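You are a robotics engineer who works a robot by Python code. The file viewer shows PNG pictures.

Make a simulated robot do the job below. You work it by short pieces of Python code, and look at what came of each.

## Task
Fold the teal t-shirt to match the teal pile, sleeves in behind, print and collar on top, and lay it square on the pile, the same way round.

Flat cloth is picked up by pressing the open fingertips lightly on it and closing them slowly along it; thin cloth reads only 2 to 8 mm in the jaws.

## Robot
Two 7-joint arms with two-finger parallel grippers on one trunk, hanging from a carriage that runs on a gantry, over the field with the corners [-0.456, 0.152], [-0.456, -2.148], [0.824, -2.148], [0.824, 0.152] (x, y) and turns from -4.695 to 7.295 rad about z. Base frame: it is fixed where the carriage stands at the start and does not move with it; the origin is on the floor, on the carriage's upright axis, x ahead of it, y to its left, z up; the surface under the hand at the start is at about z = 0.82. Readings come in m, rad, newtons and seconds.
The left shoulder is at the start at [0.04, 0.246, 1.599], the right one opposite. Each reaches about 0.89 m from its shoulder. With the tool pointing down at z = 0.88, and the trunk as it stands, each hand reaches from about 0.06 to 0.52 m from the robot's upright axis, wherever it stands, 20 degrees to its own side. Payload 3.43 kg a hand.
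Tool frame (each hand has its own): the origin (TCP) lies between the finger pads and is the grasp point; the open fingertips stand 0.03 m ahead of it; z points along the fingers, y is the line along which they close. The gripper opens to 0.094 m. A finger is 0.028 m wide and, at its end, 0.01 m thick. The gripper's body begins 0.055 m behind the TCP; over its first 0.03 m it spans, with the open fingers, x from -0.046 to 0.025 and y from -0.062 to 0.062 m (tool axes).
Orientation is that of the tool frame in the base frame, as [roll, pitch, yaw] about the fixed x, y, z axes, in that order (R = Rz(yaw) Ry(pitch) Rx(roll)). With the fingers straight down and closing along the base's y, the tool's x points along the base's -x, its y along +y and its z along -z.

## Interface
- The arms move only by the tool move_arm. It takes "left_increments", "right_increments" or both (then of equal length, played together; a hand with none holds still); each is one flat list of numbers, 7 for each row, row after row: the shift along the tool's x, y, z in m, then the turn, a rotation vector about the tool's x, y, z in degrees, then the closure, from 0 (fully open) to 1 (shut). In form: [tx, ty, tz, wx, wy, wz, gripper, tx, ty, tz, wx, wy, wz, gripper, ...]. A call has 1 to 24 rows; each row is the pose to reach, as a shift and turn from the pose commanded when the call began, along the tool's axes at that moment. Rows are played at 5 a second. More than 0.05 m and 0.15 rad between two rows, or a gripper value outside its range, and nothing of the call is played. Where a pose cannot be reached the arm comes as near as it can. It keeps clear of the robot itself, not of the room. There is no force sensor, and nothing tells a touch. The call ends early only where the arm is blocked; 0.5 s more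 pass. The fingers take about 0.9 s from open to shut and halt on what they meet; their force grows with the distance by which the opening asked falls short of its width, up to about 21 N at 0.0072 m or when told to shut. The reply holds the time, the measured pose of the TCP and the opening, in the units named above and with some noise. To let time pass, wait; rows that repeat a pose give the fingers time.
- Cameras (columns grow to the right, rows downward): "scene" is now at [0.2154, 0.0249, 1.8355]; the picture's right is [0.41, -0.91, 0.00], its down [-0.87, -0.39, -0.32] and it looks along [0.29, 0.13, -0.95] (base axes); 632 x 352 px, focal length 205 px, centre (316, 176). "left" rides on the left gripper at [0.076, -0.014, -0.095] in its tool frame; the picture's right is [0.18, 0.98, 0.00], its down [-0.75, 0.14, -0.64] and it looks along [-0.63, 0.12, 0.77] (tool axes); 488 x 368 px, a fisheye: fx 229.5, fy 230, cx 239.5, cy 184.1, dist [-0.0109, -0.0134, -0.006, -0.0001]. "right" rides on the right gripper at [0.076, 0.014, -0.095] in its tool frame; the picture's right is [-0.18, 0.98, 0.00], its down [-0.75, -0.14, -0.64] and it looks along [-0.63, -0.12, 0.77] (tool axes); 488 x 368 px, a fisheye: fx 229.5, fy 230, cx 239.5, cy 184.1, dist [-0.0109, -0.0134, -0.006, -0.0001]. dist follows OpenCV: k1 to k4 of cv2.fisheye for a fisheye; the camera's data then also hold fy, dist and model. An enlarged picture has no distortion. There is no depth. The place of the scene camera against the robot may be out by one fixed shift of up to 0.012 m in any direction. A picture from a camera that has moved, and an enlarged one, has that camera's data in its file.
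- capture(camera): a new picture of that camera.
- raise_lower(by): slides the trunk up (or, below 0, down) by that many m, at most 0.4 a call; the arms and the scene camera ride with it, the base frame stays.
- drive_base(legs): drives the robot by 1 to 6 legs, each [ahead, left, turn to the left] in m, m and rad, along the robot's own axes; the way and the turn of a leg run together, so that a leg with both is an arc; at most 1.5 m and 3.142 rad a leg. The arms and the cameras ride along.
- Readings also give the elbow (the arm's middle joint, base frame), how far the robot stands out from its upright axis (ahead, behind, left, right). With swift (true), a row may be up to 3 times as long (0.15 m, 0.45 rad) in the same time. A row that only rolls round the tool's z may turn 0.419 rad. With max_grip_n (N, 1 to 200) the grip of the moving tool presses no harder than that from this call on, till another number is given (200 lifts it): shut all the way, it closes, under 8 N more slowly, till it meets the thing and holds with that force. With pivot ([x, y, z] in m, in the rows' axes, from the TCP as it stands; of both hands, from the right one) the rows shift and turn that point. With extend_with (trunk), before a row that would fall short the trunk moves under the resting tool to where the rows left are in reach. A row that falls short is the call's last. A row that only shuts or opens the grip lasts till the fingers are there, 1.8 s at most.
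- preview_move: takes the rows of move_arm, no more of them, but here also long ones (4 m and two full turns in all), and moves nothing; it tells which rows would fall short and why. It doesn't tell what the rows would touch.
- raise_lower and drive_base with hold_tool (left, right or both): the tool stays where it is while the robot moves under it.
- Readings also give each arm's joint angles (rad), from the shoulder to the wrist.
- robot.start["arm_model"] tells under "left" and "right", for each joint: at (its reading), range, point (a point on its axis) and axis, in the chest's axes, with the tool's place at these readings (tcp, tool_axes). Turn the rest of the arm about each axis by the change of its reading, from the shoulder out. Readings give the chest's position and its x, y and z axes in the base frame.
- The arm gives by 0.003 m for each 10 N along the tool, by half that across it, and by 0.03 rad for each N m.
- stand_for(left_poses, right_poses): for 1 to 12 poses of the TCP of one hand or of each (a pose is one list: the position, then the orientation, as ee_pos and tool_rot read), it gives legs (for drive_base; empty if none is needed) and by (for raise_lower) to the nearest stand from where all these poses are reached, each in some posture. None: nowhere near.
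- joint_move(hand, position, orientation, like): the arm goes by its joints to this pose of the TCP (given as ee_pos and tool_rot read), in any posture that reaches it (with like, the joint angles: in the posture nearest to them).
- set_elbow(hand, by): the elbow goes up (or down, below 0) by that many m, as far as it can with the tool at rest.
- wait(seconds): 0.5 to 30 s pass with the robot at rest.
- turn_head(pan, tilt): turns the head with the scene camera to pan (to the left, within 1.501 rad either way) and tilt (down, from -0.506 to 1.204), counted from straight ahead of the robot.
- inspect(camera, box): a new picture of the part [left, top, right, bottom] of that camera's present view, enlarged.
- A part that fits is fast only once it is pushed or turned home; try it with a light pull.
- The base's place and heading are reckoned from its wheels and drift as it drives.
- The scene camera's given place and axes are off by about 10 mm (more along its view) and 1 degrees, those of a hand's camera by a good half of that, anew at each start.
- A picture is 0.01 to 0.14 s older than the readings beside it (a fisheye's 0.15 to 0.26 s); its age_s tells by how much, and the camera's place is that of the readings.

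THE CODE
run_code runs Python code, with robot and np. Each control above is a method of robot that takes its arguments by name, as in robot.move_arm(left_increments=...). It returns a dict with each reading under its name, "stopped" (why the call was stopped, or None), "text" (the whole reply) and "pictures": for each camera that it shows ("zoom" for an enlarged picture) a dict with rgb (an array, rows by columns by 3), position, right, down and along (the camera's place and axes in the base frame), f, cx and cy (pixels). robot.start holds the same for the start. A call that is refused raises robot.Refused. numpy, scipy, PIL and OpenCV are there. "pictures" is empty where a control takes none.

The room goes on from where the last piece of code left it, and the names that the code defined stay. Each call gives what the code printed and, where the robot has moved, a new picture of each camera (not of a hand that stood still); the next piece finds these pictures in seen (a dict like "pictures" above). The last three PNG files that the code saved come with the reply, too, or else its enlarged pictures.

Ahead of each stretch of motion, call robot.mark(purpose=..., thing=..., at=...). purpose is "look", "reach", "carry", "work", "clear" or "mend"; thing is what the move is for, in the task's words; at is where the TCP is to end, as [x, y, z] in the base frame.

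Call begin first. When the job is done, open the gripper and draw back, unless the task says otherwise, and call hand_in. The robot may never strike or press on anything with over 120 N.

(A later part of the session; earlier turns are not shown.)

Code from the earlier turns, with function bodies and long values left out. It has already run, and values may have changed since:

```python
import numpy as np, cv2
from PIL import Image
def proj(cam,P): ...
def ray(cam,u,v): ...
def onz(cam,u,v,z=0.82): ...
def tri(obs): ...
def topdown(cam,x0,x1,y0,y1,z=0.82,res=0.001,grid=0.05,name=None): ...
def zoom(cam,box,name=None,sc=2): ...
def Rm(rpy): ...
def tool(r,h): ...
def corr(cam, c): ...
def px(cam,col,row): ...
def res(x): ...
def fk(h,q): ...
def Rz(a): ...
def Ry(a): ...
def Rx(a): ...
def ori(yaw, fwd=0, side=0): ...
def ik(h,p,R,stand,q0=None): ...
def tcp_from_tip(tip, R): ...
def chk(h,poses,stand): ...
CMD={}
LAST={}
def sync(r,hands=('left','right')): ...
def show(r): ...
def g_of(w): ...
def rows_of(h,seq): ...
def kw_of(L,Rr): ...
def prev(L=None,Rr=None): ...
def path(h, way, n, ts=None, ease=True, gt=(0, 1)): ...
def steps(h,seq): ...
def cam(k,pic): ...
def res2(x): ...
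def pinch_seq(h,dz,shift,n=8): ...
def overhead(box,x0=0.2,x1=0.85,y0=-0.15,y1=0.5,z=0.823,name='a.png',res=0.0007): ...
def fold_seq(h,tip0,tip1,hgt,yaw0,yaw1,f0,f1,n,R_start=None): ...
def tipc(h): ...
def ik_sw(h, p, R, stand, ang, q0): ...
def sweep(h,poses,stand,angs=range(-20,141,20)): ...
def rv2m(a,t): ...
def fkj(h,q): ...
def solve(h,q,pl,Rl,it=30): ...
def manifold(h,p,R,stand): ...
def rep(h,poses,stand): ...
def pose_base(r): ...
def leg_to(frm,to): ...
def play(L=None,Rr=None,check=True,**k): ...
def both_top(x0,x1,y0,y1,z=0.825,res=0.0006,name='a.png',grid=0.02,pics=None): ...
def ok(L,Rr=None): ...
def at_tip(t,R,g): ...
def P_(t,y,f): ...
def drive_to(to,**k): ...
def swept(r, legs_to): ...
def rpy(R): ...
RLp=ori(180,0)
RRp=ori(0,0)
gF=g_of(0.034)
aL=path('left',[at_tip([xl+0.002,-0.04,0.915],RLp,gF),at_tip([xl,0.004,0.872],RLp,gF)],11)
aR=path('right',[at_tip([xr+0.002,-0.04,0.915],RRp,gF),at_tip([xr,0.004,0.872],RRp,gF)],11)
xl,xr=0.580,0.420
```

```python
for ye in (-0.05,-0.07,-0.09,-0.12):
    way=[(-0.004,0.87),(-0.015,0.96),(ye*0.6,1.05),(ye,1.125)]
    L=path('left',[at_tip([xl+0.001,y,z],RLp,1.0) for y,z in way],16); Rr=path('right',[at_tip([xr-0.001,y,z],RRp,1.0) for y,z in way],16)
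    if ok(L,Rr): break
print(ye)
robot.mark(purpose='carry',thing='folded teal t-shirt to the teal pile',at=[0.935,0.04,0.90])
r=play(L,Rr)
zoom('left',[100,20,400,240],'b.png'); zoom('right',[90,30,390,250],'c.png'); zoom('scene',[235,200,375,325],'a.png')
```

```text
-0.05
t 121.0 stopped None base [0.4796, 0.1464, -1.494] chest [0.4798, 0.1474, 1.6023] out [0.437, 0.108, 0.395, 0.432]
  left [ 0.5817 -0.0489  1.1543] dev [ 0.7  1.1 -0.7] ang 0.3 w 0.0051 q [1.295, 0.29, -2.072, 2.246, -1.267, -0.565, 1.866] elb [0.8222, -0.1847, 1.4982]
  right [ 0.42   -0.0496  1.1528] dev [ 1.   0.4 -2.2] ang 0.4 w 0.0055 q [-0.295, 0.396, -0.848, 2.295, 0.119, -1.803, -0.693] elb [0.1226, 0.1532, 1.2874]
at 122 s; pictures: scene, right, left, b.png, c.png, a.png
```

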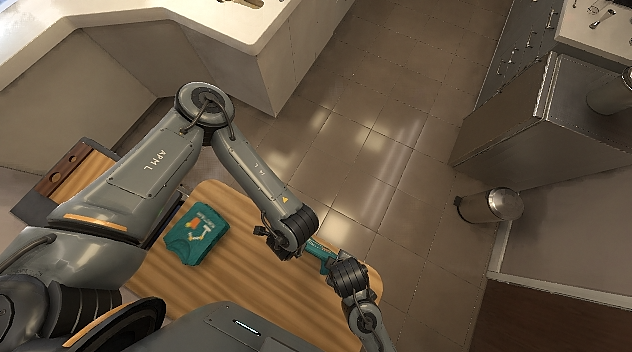

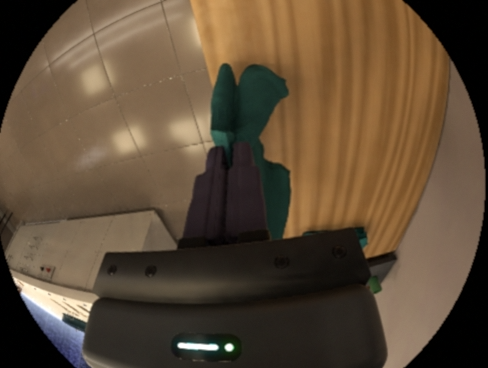

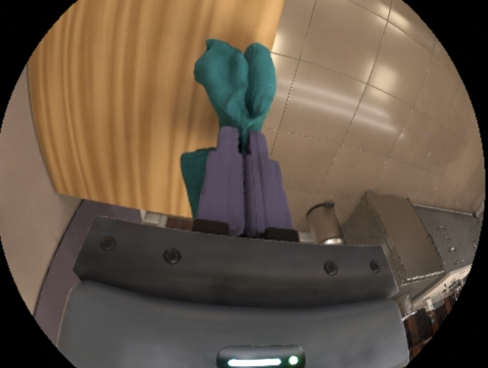

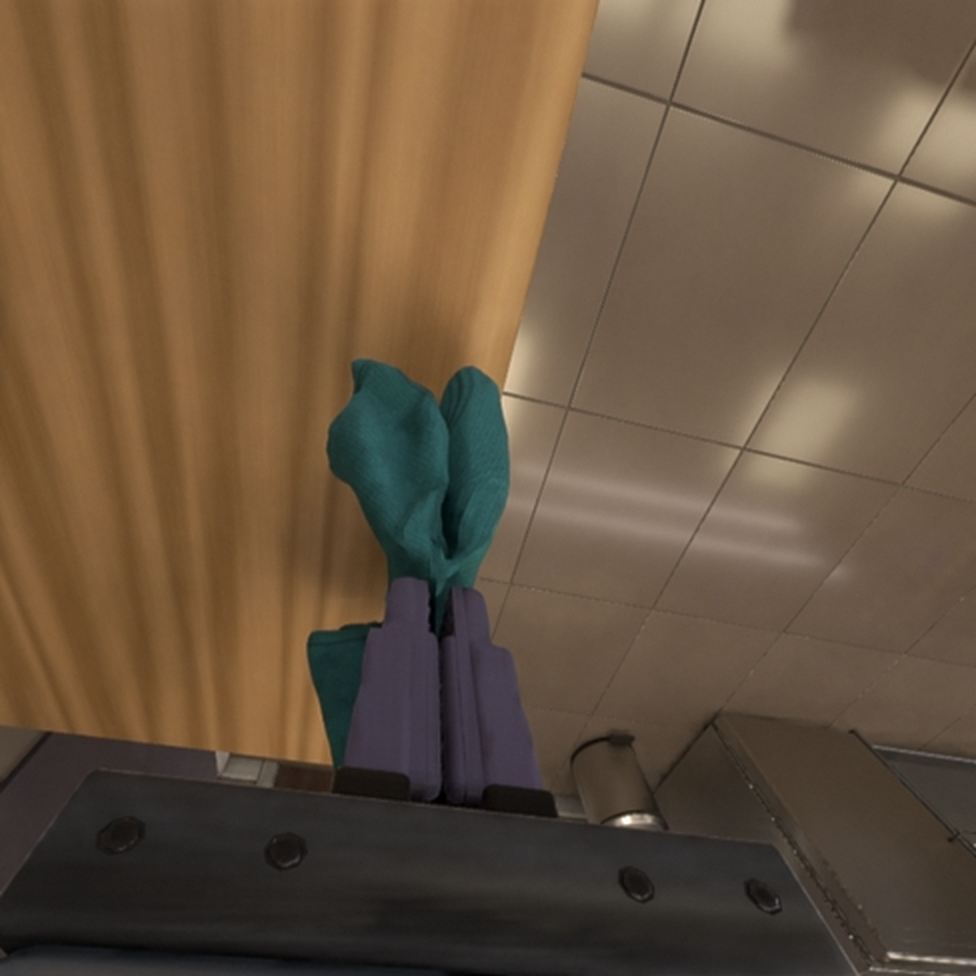

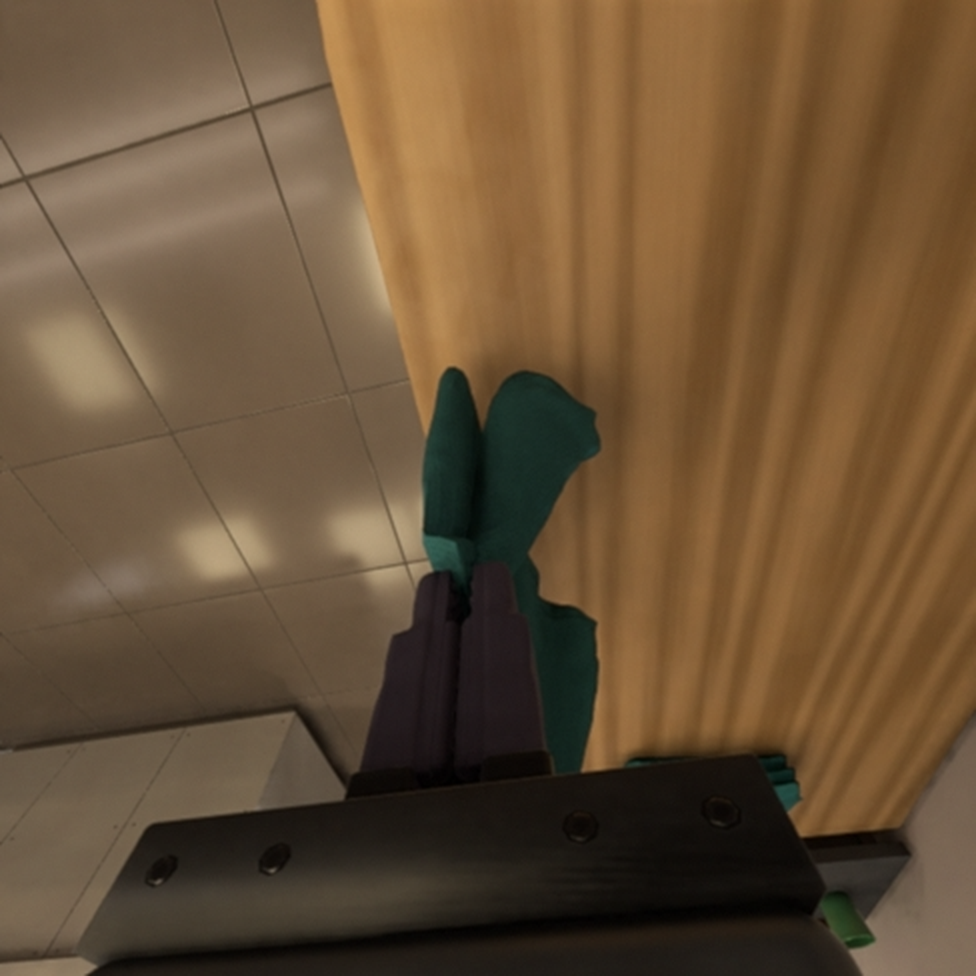

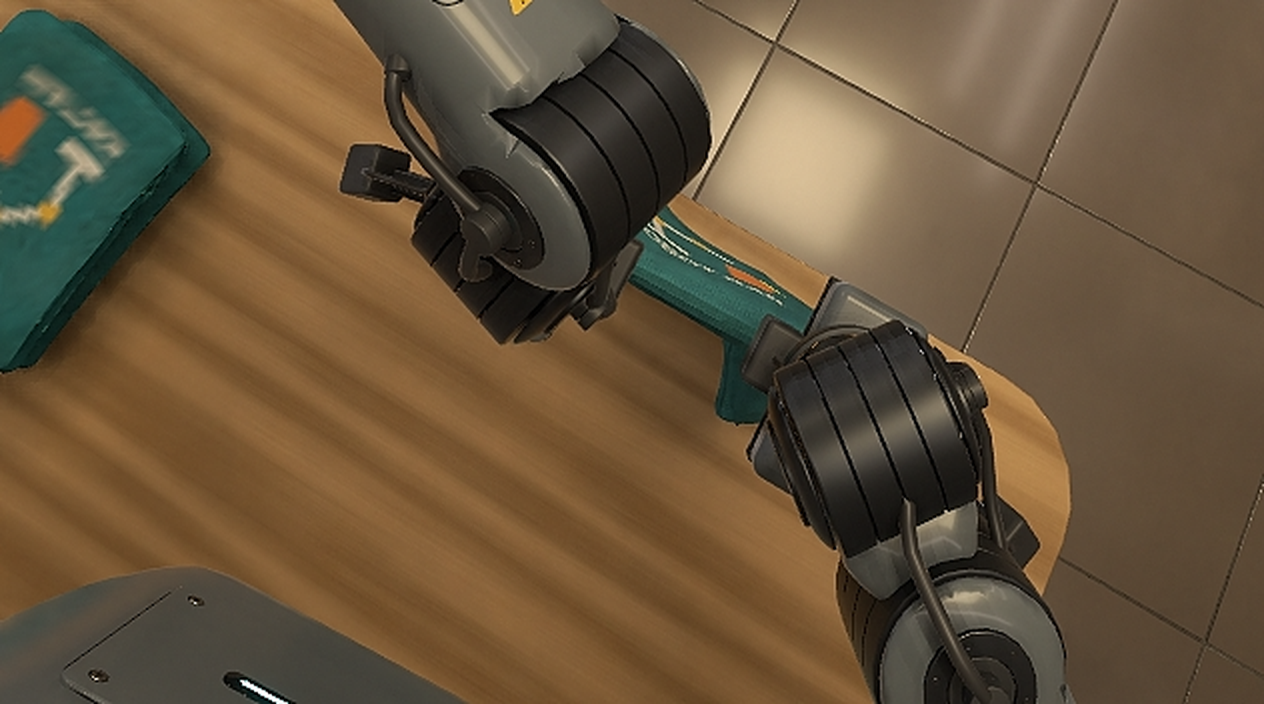

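```python
ang=-7.5; U=Rz(ang)@[0,1,0]; V=Rz(ang)@[1,0,0]; C_end=np.array([1.012,0.04,0])
def lay(d,z,tau,g=1.0,lat=0,ang_=None,hw=0.081):
    a=ang if ang_ is None else ang_; U=Rz(a)@[0,1,0]; V=Rz(a)@[1,0,0]
    c=C_end+U*d+V*lat+[0,0,z]
    return at_tip(c-V*hw,Rz(a)@Rx(tau)@ori(0,0),g),at_tip(c+V*hw,Rz(a)@Rx(tau)@ori(180,0),g)
key=[lay(0.27,1.14,35),lay(0.13,1.02,45),lay(0.0,0.89,50)]
for st in [(0.82,-0.30,65,1.60),(0.82,-0.30,72,1.55),(0.82,-0.27,62,1.53)]:
    print(st); rep('left',[k[0][:2] for k in key],st); rep('right',[k[1][:2] for k in key],st)
swept(LAST['r'],[[0.82,-0.29,68]])
```

```text
(0.82, -0.3, 65, 1.6)
left [0.96 0.3  1.16] best margin 0.75 q [ 0.69  0.36 -0.94  1.41 -0.67 -1.26  0.25] elbow [0.62 0.08 1.36] y range -0.10..0.16 q3 -2.5..-0.2
left [0.95 0.16 1.04] best margin 0.74 q [ 0.59  0.35 -1.66  1.43  0.61 -1.26 -0.24] elbow [0.61 0.04 1.33] y range -0.23..0.11 q3 -2.6..-0.3
left [0.93 0.03 0.91] best margin 0.43 q [ 0.47  0.03 -2.13  0.92  0.65 -1.23  0.23] elbow [ 0.69 -0.04  1.29] y range -0.25..-0.00 q3 -2.6..-0.3
right [1.13 0.28 1.16] best margin 0.68 q [ 1.08  0.28 -1.44  1.14 -0.68 -0.61  0.14] elbow [ 1.24 -0.13  1.45] y range -0.19..-0.05 q3 -2.5..-0.1
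right [1.11 0.14 1.04] best margin 0.92 q [ 0.7   0.52 -1.6   1.45  0.12 -0.72 -0.28] elbow [ 1.27 -0.25  1.36] y range -0.35..-0.10 q3 -2.5..0.0
right [1.09 0.01 0.91] best margin 0.84 q [ 0.31  0.44 -1.62  1.14  0.6  -0.38 -0.55] elbow [ 1.2  -0.33  1.29] y range -0.42..-0.21 q3 -2.5..0.4
(0.82, -0.3, 72, 1.55)
left [0.96 0.3  1.16] best margin 0.60 q [ 0.78  0.2  -0.9   1.36 -0.85 -1.31  0.28] elbow [0.63 0.07 1.32] y range -0.08..0.14 q3 -0.4..-2.5
left [0.95 0.16 1.04] best margin 0.69 q [ 0.64  0.29 -1.64  1.52  0.63 -1.32 -0.4 ] elbow [0.59 0.02 1.28] y range -0.24..0.10 q3 -2.6..-0.5
left [0.93 0.03 0.91] best margin 0.44 q [ 0.49  0.04 -2.09  1.08  0.93 -1.23 -0.19] elbow [ 0.65 -0.05  1.24] y range -0.30..0.01 q3 -2.5..-0.4
right [1.13 0.28 1.16] best margin 0.73 q [ 1.39  0.46 -1.8   1.41 -0.74 -0.51  0.6 ] elbow [ 1.28 -0.08  1.48] y range -0.18..-0.03 q3 -2.5..-0.0
right [1.11 0.14 1.04] best margin 0.81 q [ 0.22  0.57 -0.92  1.71  0.12 -0.82 -0.77] elbow [ 1.25 -0.31  1.26] y range -0.36..-0.07 q3 -2.6..0.1
right [1.09 0.01 0.91] best margin 0.92 q [-0.07  0.52 -1.03  1.46  0.52 -0.36 -0.95] elbow [ 1.2  -0.39  1.24] y range -0.44..-0.17 q3 -2.5..0.3
(0.82, -0.27, 62, 1.53)
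left [0.96 0.3  1.16] best margin 0.45 q [ 0.51  0.27 -0.91  1.66  0.97 -1.56 -1.32] elbow [0.65 0.07 1.25] y range -0.06..0.21 q3 -0.3..-2.5
left [0.95 0.16 1.04] best margin 0.48 q [ 0.78  0.4  -1.55  1.7  -0.98 -1.53  1.21] elbow [0.64 0.13 1.3 ] y range -0.24..0.16 q3 -0.4..-2.5
left [0.93 0.03 0.91] best margin 0.44 q [ 0.71  0.04 -2.08  1.31 -0.85 -1.57  1.62] elbow [0.73 0.06 1.26] y range -0.28..0.07 q3 -2.1..-0.4
right [1.13 0.28 1.16] best margin 0.69 q [ 1.43  0.29 -1.81  1.38 -0.77 -0.47  0.59] elbow [ 1.27 -0.09  1.47] y range -0.18..-0.04 q3 -2.6..-0.2
right [1.11 0.14 1.04] best margin 0.78 q [ 0.14  0.4  -0.81  1.73  0.04 -0.85 -1.02] elbow [ 1.19 -0.34  1.22] y range -0.36..-0.09 q3 -2.5..-0.1
right [1.09 0.01 0.91] best margin 0.97 q [ 0.06  0.57 -1.23  1.53  0.5  -0.42 -0.93] elbow [ 1.21 -0.4   1.23] y range -0.45..-0.19 q3 -2.5..0.2
leg [ 0.556 -0.523  2.682] end [ 0.8203 -0.2903 68.    ]
max y [ 0.13  0.16 -0.06 -0.06  0.03  0.08 -0.09 -0.09] 
max x [0.71 0.9  0.82 0.82 1.06 1.14 0.96 0.96] 
min y [-0.16 -0.17 -0.15 -0.15 -0.51 -0.64 -0.32 -0.31] 
min x [0.54 0.66 0.58 0.58 0.22 0.09 0.42 0.42] 
z [1.6  1.5  1.34 1.15 1.6  1.29 1.34 1.15]
at 122 s; pictures: none, as the robot has not moved
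```

```python
r=drive_to([0.815,-0.29,68])
zp4=zoom('scene',[325,115,420,215],'a.png'); zoom('left',[100,20,400,240],'b.png'); zoom('right',[90,30,390,250],'c.png')
```

```text
t 128.5 stopped None base [0.8111, -0.301, 1.158] chest [0.8113, -0.3023, 1.6031] out [0.437, 0.108, 0.395, 0.433]
  left [ 0.8137 -0.0809  1.1538] dev [0. 0. 0.] ang 0.0 w 0.0037 q [1.293, 0.29, -2.072, 2.244, -1.267, -0.567, 1.862] elb [0.6641, 0.1499, 1.4981]
  right [ 0.9568 -0.1565  1.1521] dev [0. 0. 0.] ang 0.0 w 0.0035 q [-0.293, 0.398, -0.852, 2.293, 0.117, -1.803, -0.686] elb [1.1214, -0.4756, 1.2889]
[ 0.8113 -0.3023 66.4267  1.6031]
at 129 s; pictures: scene, right, left, a.png, b.png, c.png
```

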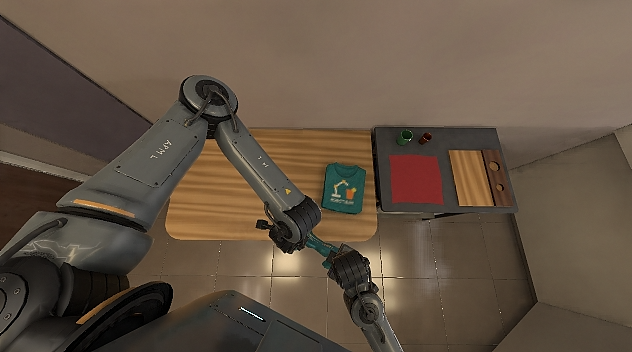

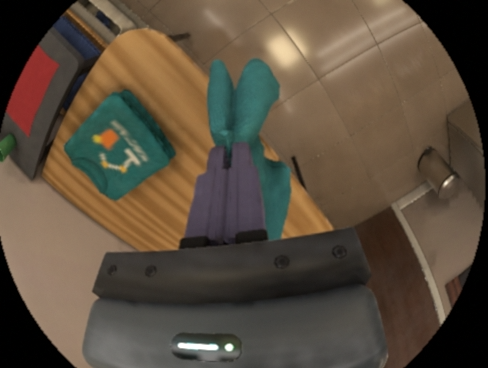

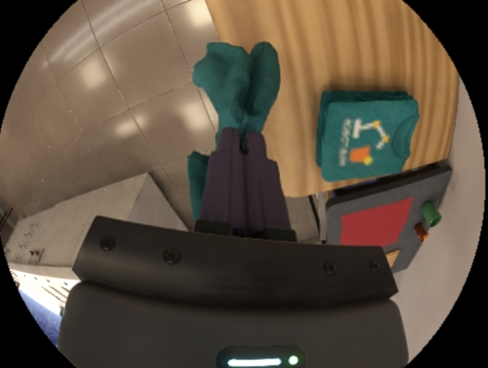

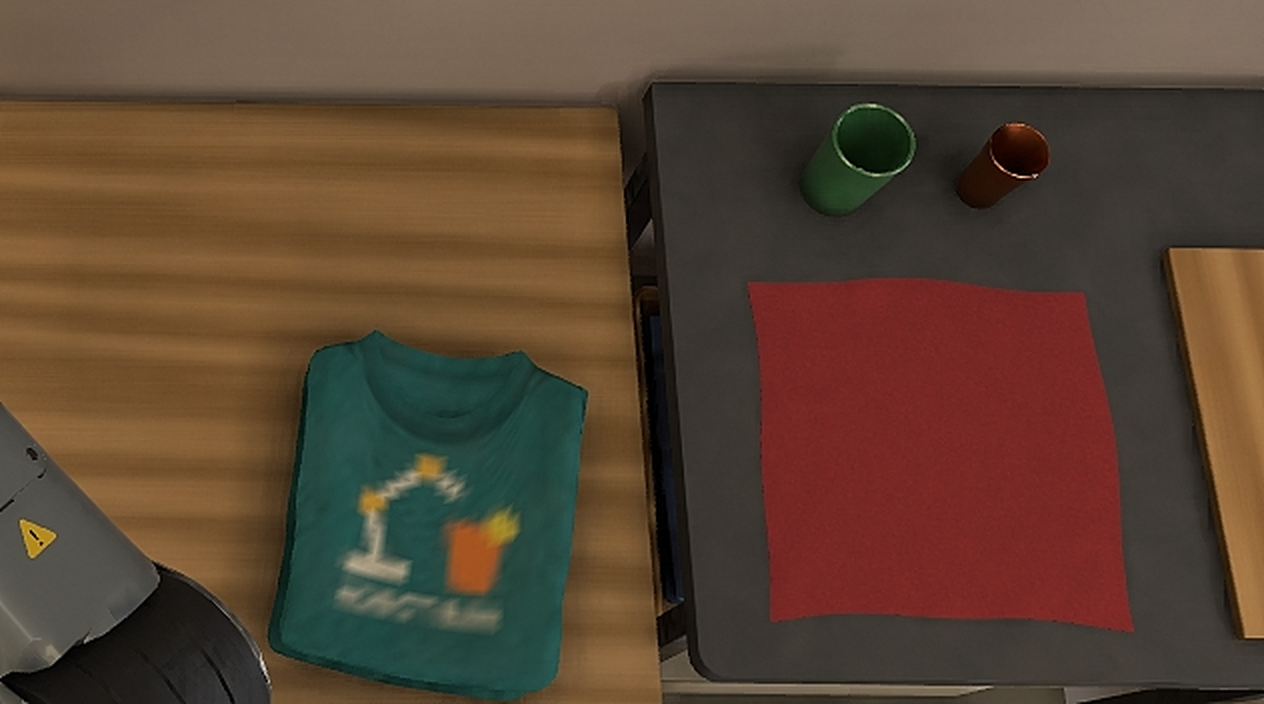

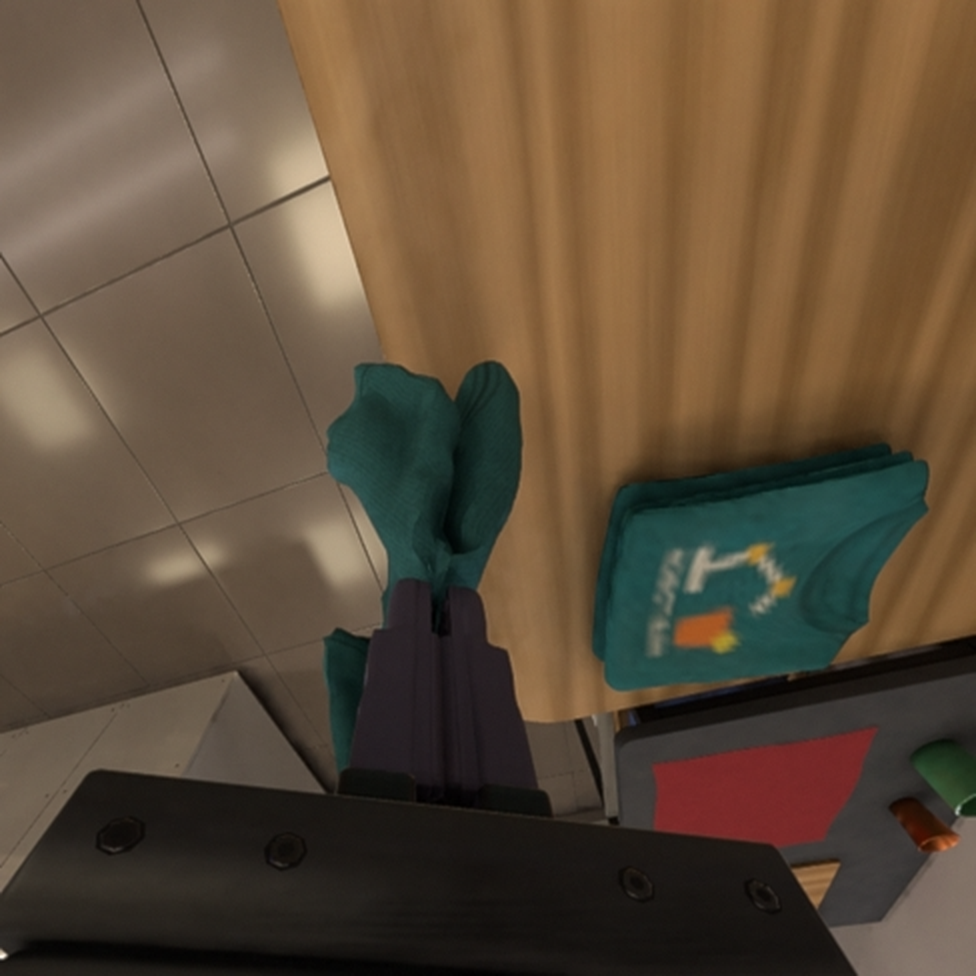

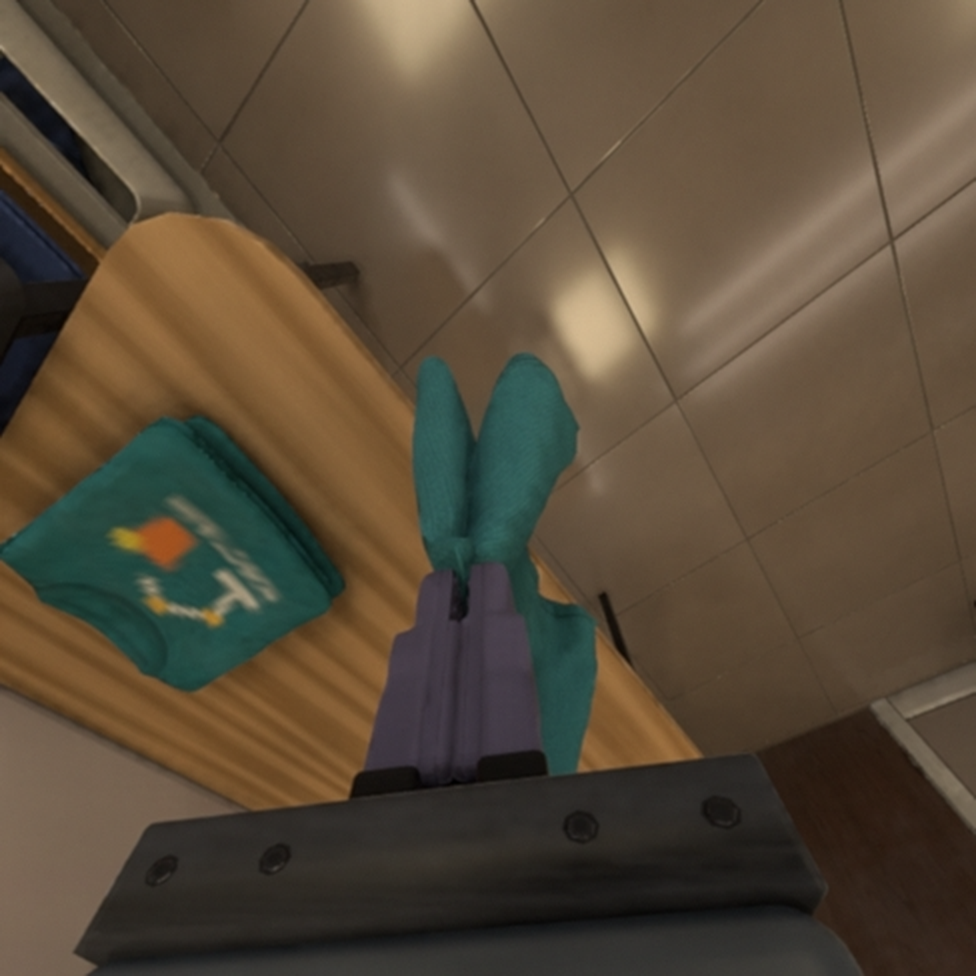

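```python
zpl=zoom('left',[305,75,435,195]); zpr=zoom('right',[55,75,185,205]); zp4=zoom('scene',[305,150,385,225])
ims=[topdown(cam(k,zz),0.86,1.18,-0.02,0.32,z=0.872,res=0.0007,grid=0.02) for k,zz in (('scene',zp4),('left',zpl),('right',zpr))]
Image.fromarray(np.hstack(ims)).save('a.png')
def blobs(z):
    im=z['rgb'].astype(float); hsv=cv2.cvtColor(z['rgb'],cv2.COLOR_RGB2HSV)
    return hsv
print(ims[0].shape)
```

```text
(458, 486, 3)
at 129 s; pictures: a.png
```

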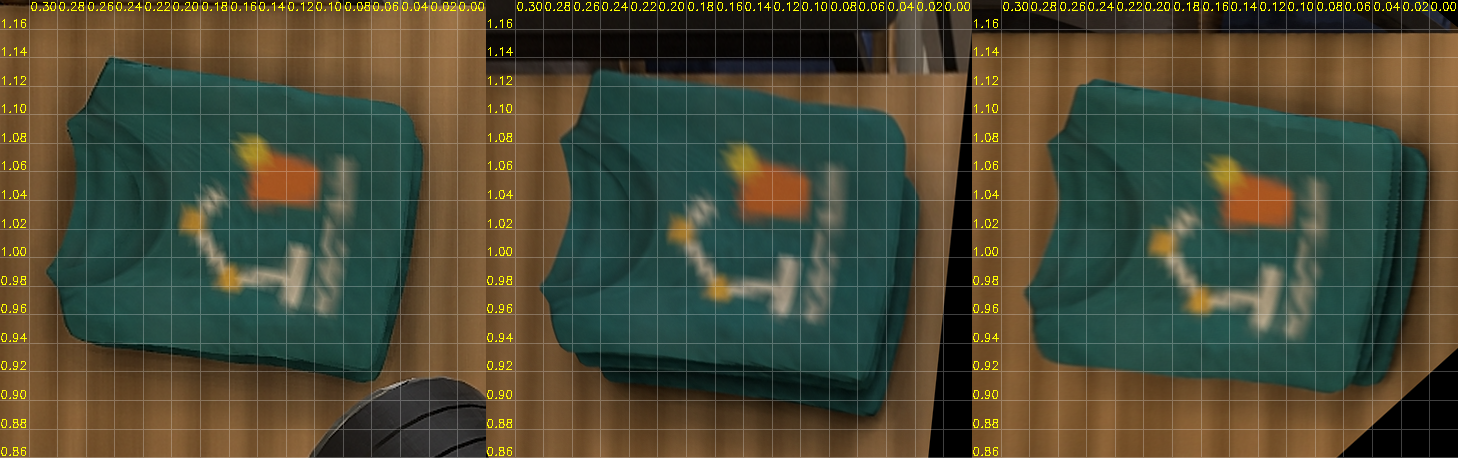

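```python
C_end=np.array([1.003,0.038,0]); ang=-7.3
hw=np.linalg.norm(CMD['left'][0]-CMD['right'][0])/2; print(hw,tipc('left'),tipc('right'))
k1=[lay(0.0,1.165,14,lat=-0.045,ang_=-16,hw=hw),lay(0.17,1.175,28,hw=hw),lay(0.285,1.15,38,hw=hw),lay(0.295,1.105,40,hw=hw)]
L1=path('left',[k[0] for k in k1],20); R1=path('right',[k[1] for k in k1],20)
print(steps('left',L1),steps('right',R1))
k2=[lay(0.24,1.09,42,hw=hw),lay(0.17,1.055,44,hw=hw),lay(0.11,1.01,46,hw=hw),lay(0.06,0.965,48,hw=hw),lay(0.025,0.925,50,hw=hw),lay(0.0,0.892,50,hw=hw)]
prev(L1[1::2]+[k[0] for k in k2],R1[1::2]+[k[1] for k in k2]); prev(L1,R1)
d=[np.linalg.norm((a[0]+a[1]@[0,0,.03])-(b[0]+b[1]@[0,0,.03])) for a,b in zip(L1,R1)]; print(min(d),max(d))
```

```text
0.08092567577722165 [ 0.8138 -0.081   1.1238] [ 0.9567 -0.1564  1.1221]
(np.float64(0.03252015601624033), 0.0578462258244528) (np.float64(0.03539966658016682), 0.055860913938955134)
every row is in reach
every row is in reach
0.1588062154386421 0.16261796153668642
at 129 s; pictures: scene
```

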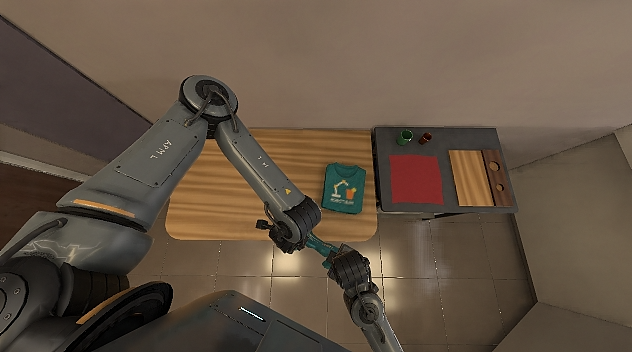

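```python
robot.mark(purpose='carry',thing='folded teal t-shirt onto the teal pile',at=[float(v) for v in k2[-1][0][0]])
r=play(L1,R1)
zoom('scene',[290,90,400,220],'a.png')
for h,nm in(('left','b.png'),('right','c.png')):
    pc=robot.capture(camera=h)['pictures'][h]; Image.fromarray(pc['rgb']).resize((976,736),Image.LANCZOS).save(nm)
```

```text
t 133.6 stopped None base [0.8112, -0.3009, 1.158] chest [0.8114, -0.3022, 1.6035] out [0.707, 0.094, 0.356, 0.309]
  left [0.9579 0.3214 1.1279] dev [ 0.1 -0.4 -0.1] ang 0.3 w 0.0034 q [1.379, 0.154, -2.176, 1.183, -0.766, -0.635, 1.34] elb [0.7102, 0.1447, 1.5227]
  right [1.1168 0.3026 1.1281] dev [-1.5  1.4  0.1] ang 0.4 w 0.0035 q [0.485, -0.098, -0.368, 1.045, -0.021, -0.838, -1.431] elb [1.086, -0.1778, 1.3183]
at 134 s; pictures: scene, right, left, a.png, b.png, c.png
```

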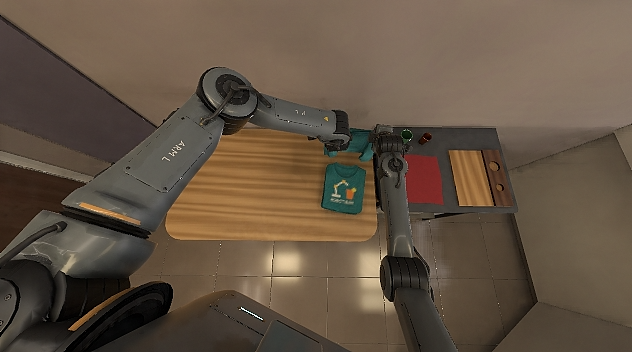

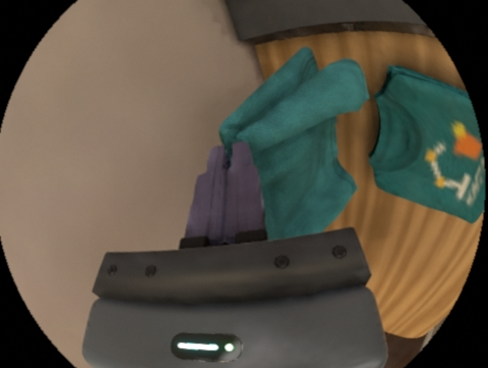

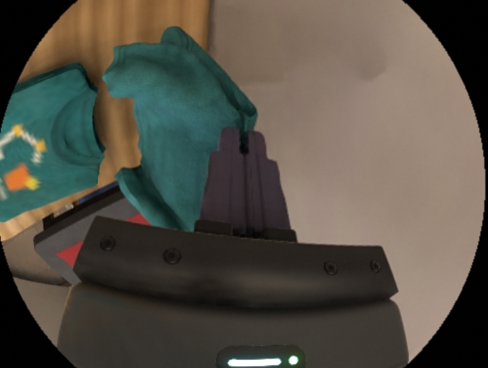

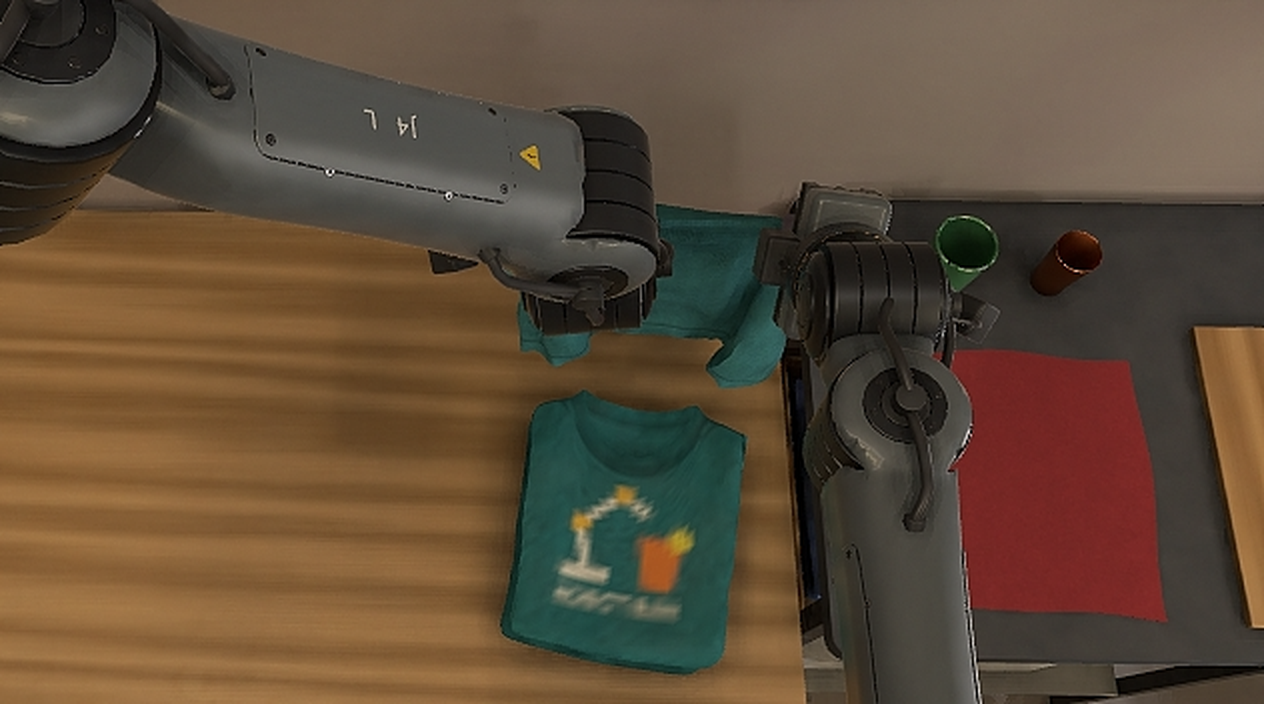

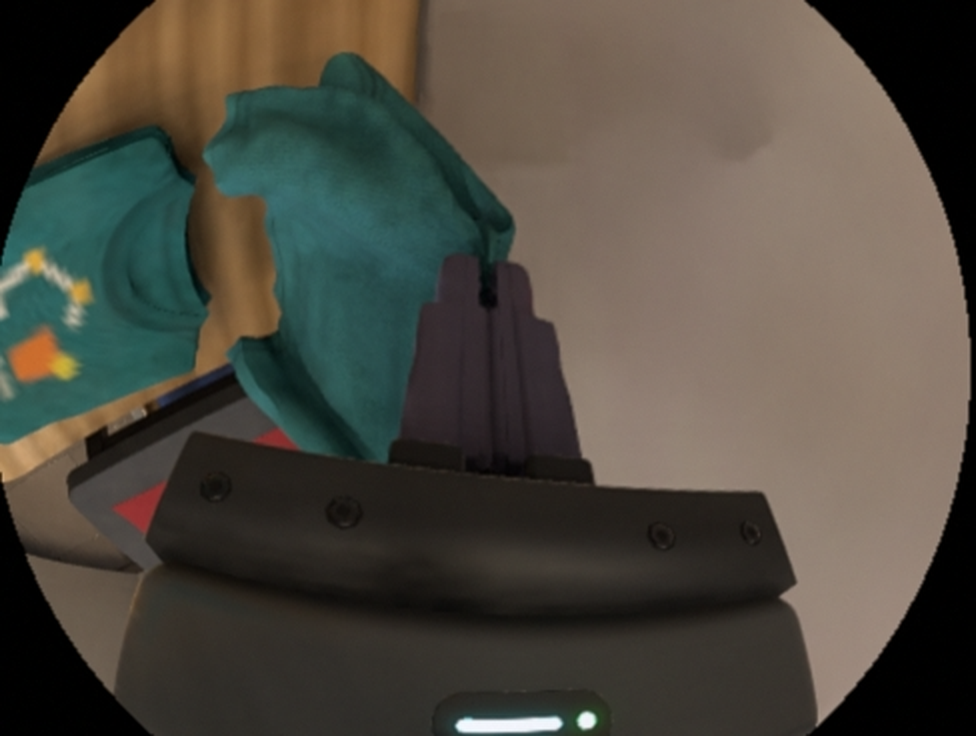

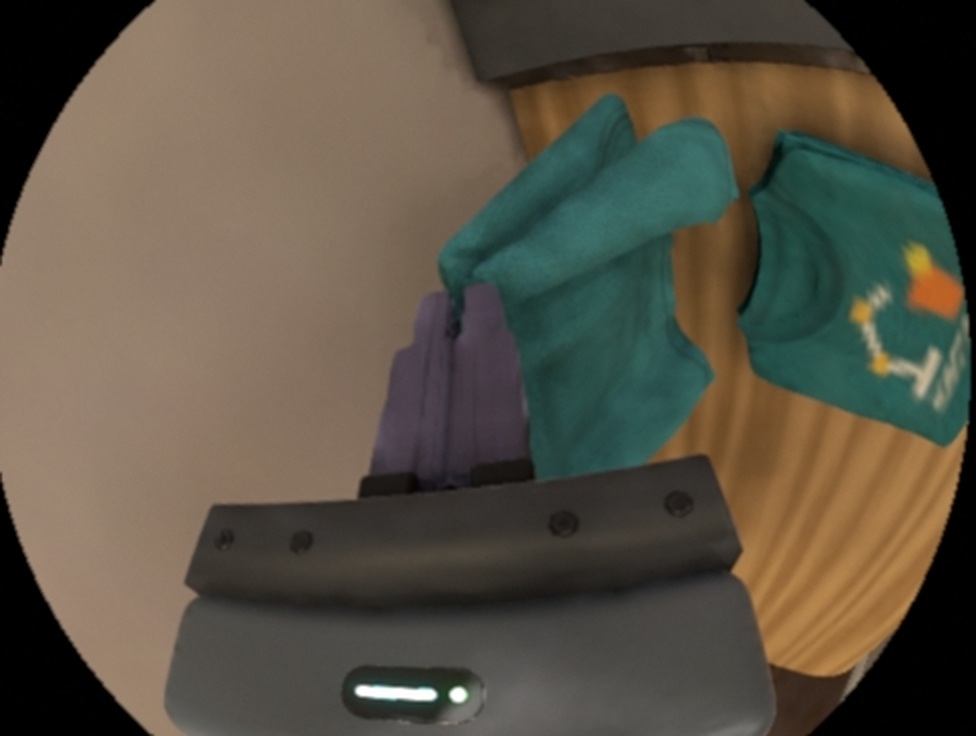

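```python
L2=path('left',[k[0] for k in k2[:5]],22); R2=path('right',[k[1] for k in k2[:5]],22)
r=play(L2,R2)
zc=zoom('scene',[300,145,390,235],'a.png')
ims=[topdown(cam('scene',zc),0.86,1.18,-0.02,0.34,z=0.888,res=0.0007,grid=0.02)]
row=[]
for h in('left','right'):
    pc=robot.capture(camera=h)['pictures'][h]; row.append(cv2.resize(pc['rgb'],None,fx=1.5,fy=1.5,interpolation=cv2.INTER_CUBIC))
Image.fromarray(np.hstack(row)).save('c.png'); Image.fromarray(ims[0]).resize((1030,916)).save('b.png')
```

```text
t 139.3 stopped None base [0.8112, -0.3009, 1.158] chest [0.8114, -0.3021, 1.6029] out [0.447, 0.094, 0.311, 0.358]
  left [0.9236 0.0497 0.9446] dev [ 0.6 -0.6  0.3] ang 0.2 w 0.0035 q [0.81, -0.138, -2.368, 1.047, -0.763, -1.248, 1.688] elb [0.7529, 0.0134, 1.3574]
  right [1.083  0.0314 0.9455] dev [-0.5  1.7  1.2] ang 0.4 w 0.0036 q [-0.202, 0.154, -0.473, 1.318, 0.138, -0.206, -1.436] elb [1.074, -0.4166, 1.2677]
at 139 s; pictures: scene, right, left, a.png, c.png, b.png
```

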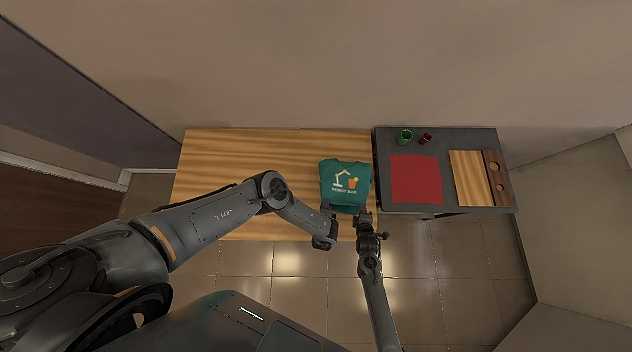

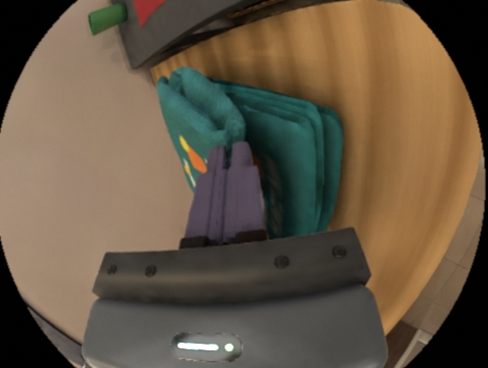

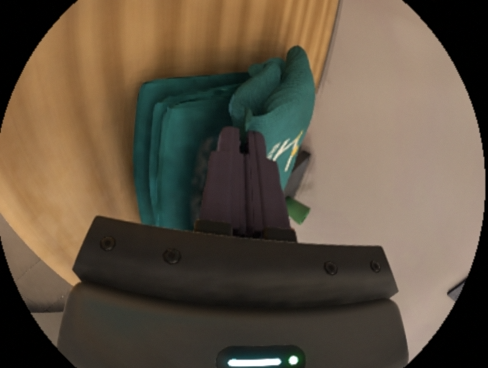

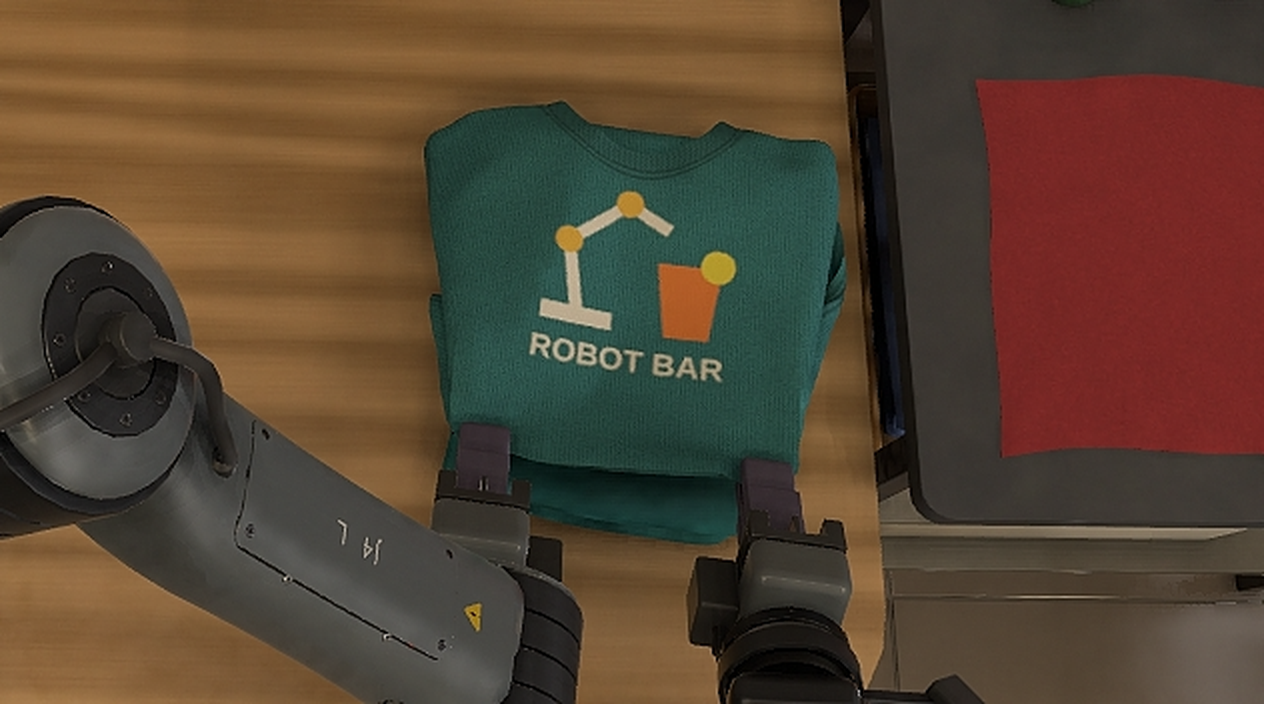

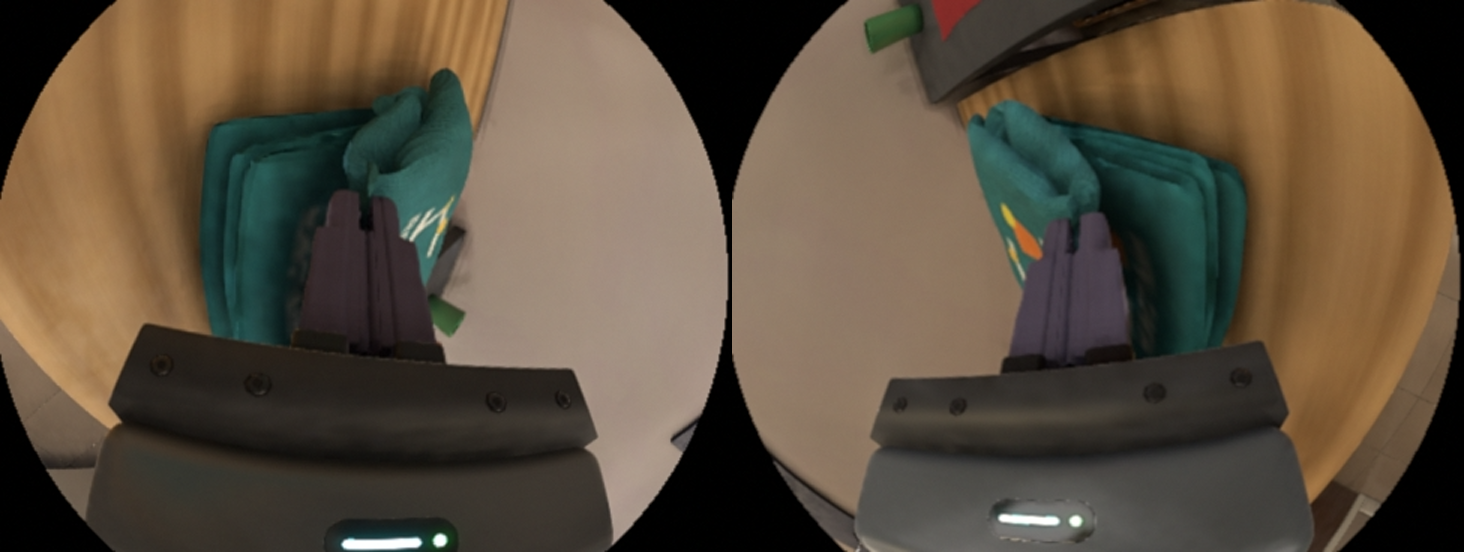

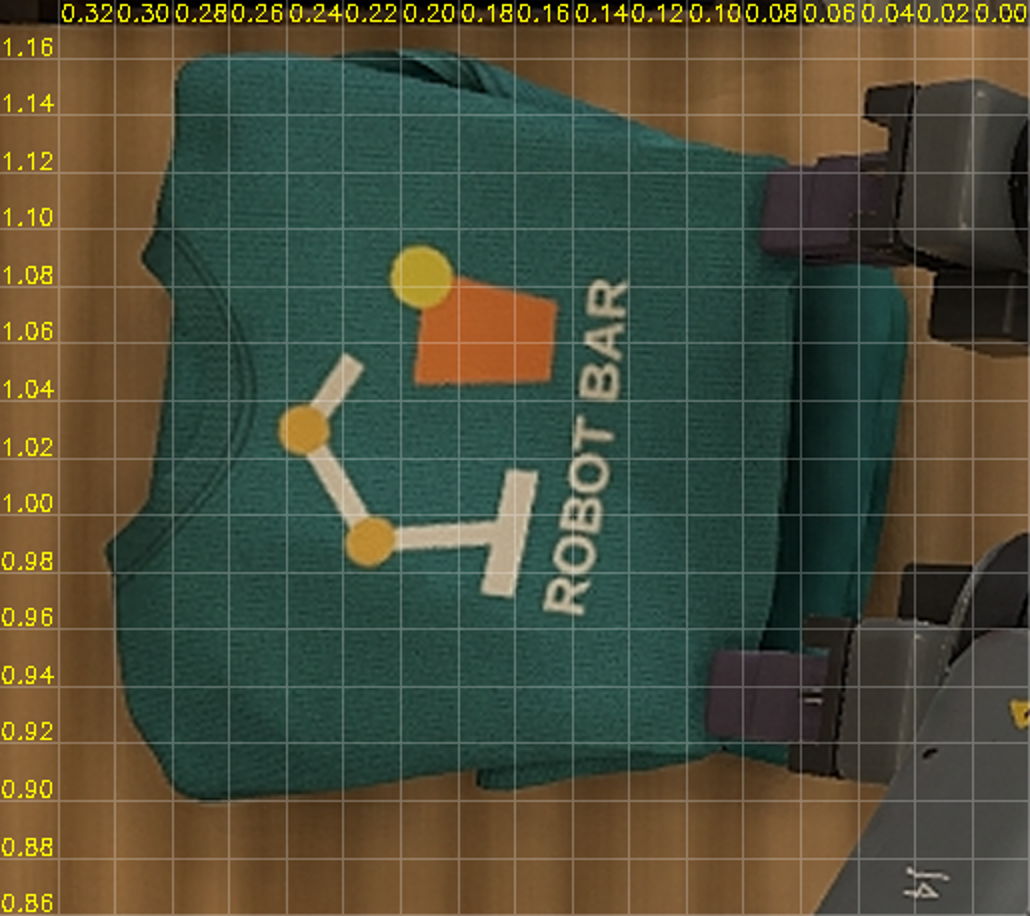

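```python
zoom('left',[200,25,340,165],'a.png'); zoom('right',[140,45,280,185],'b.png')
zc=zoom('scene',[312,150,382,215],'c.png')
```

```text
at 139 s; pictures: a.png, b.png, c.png
```

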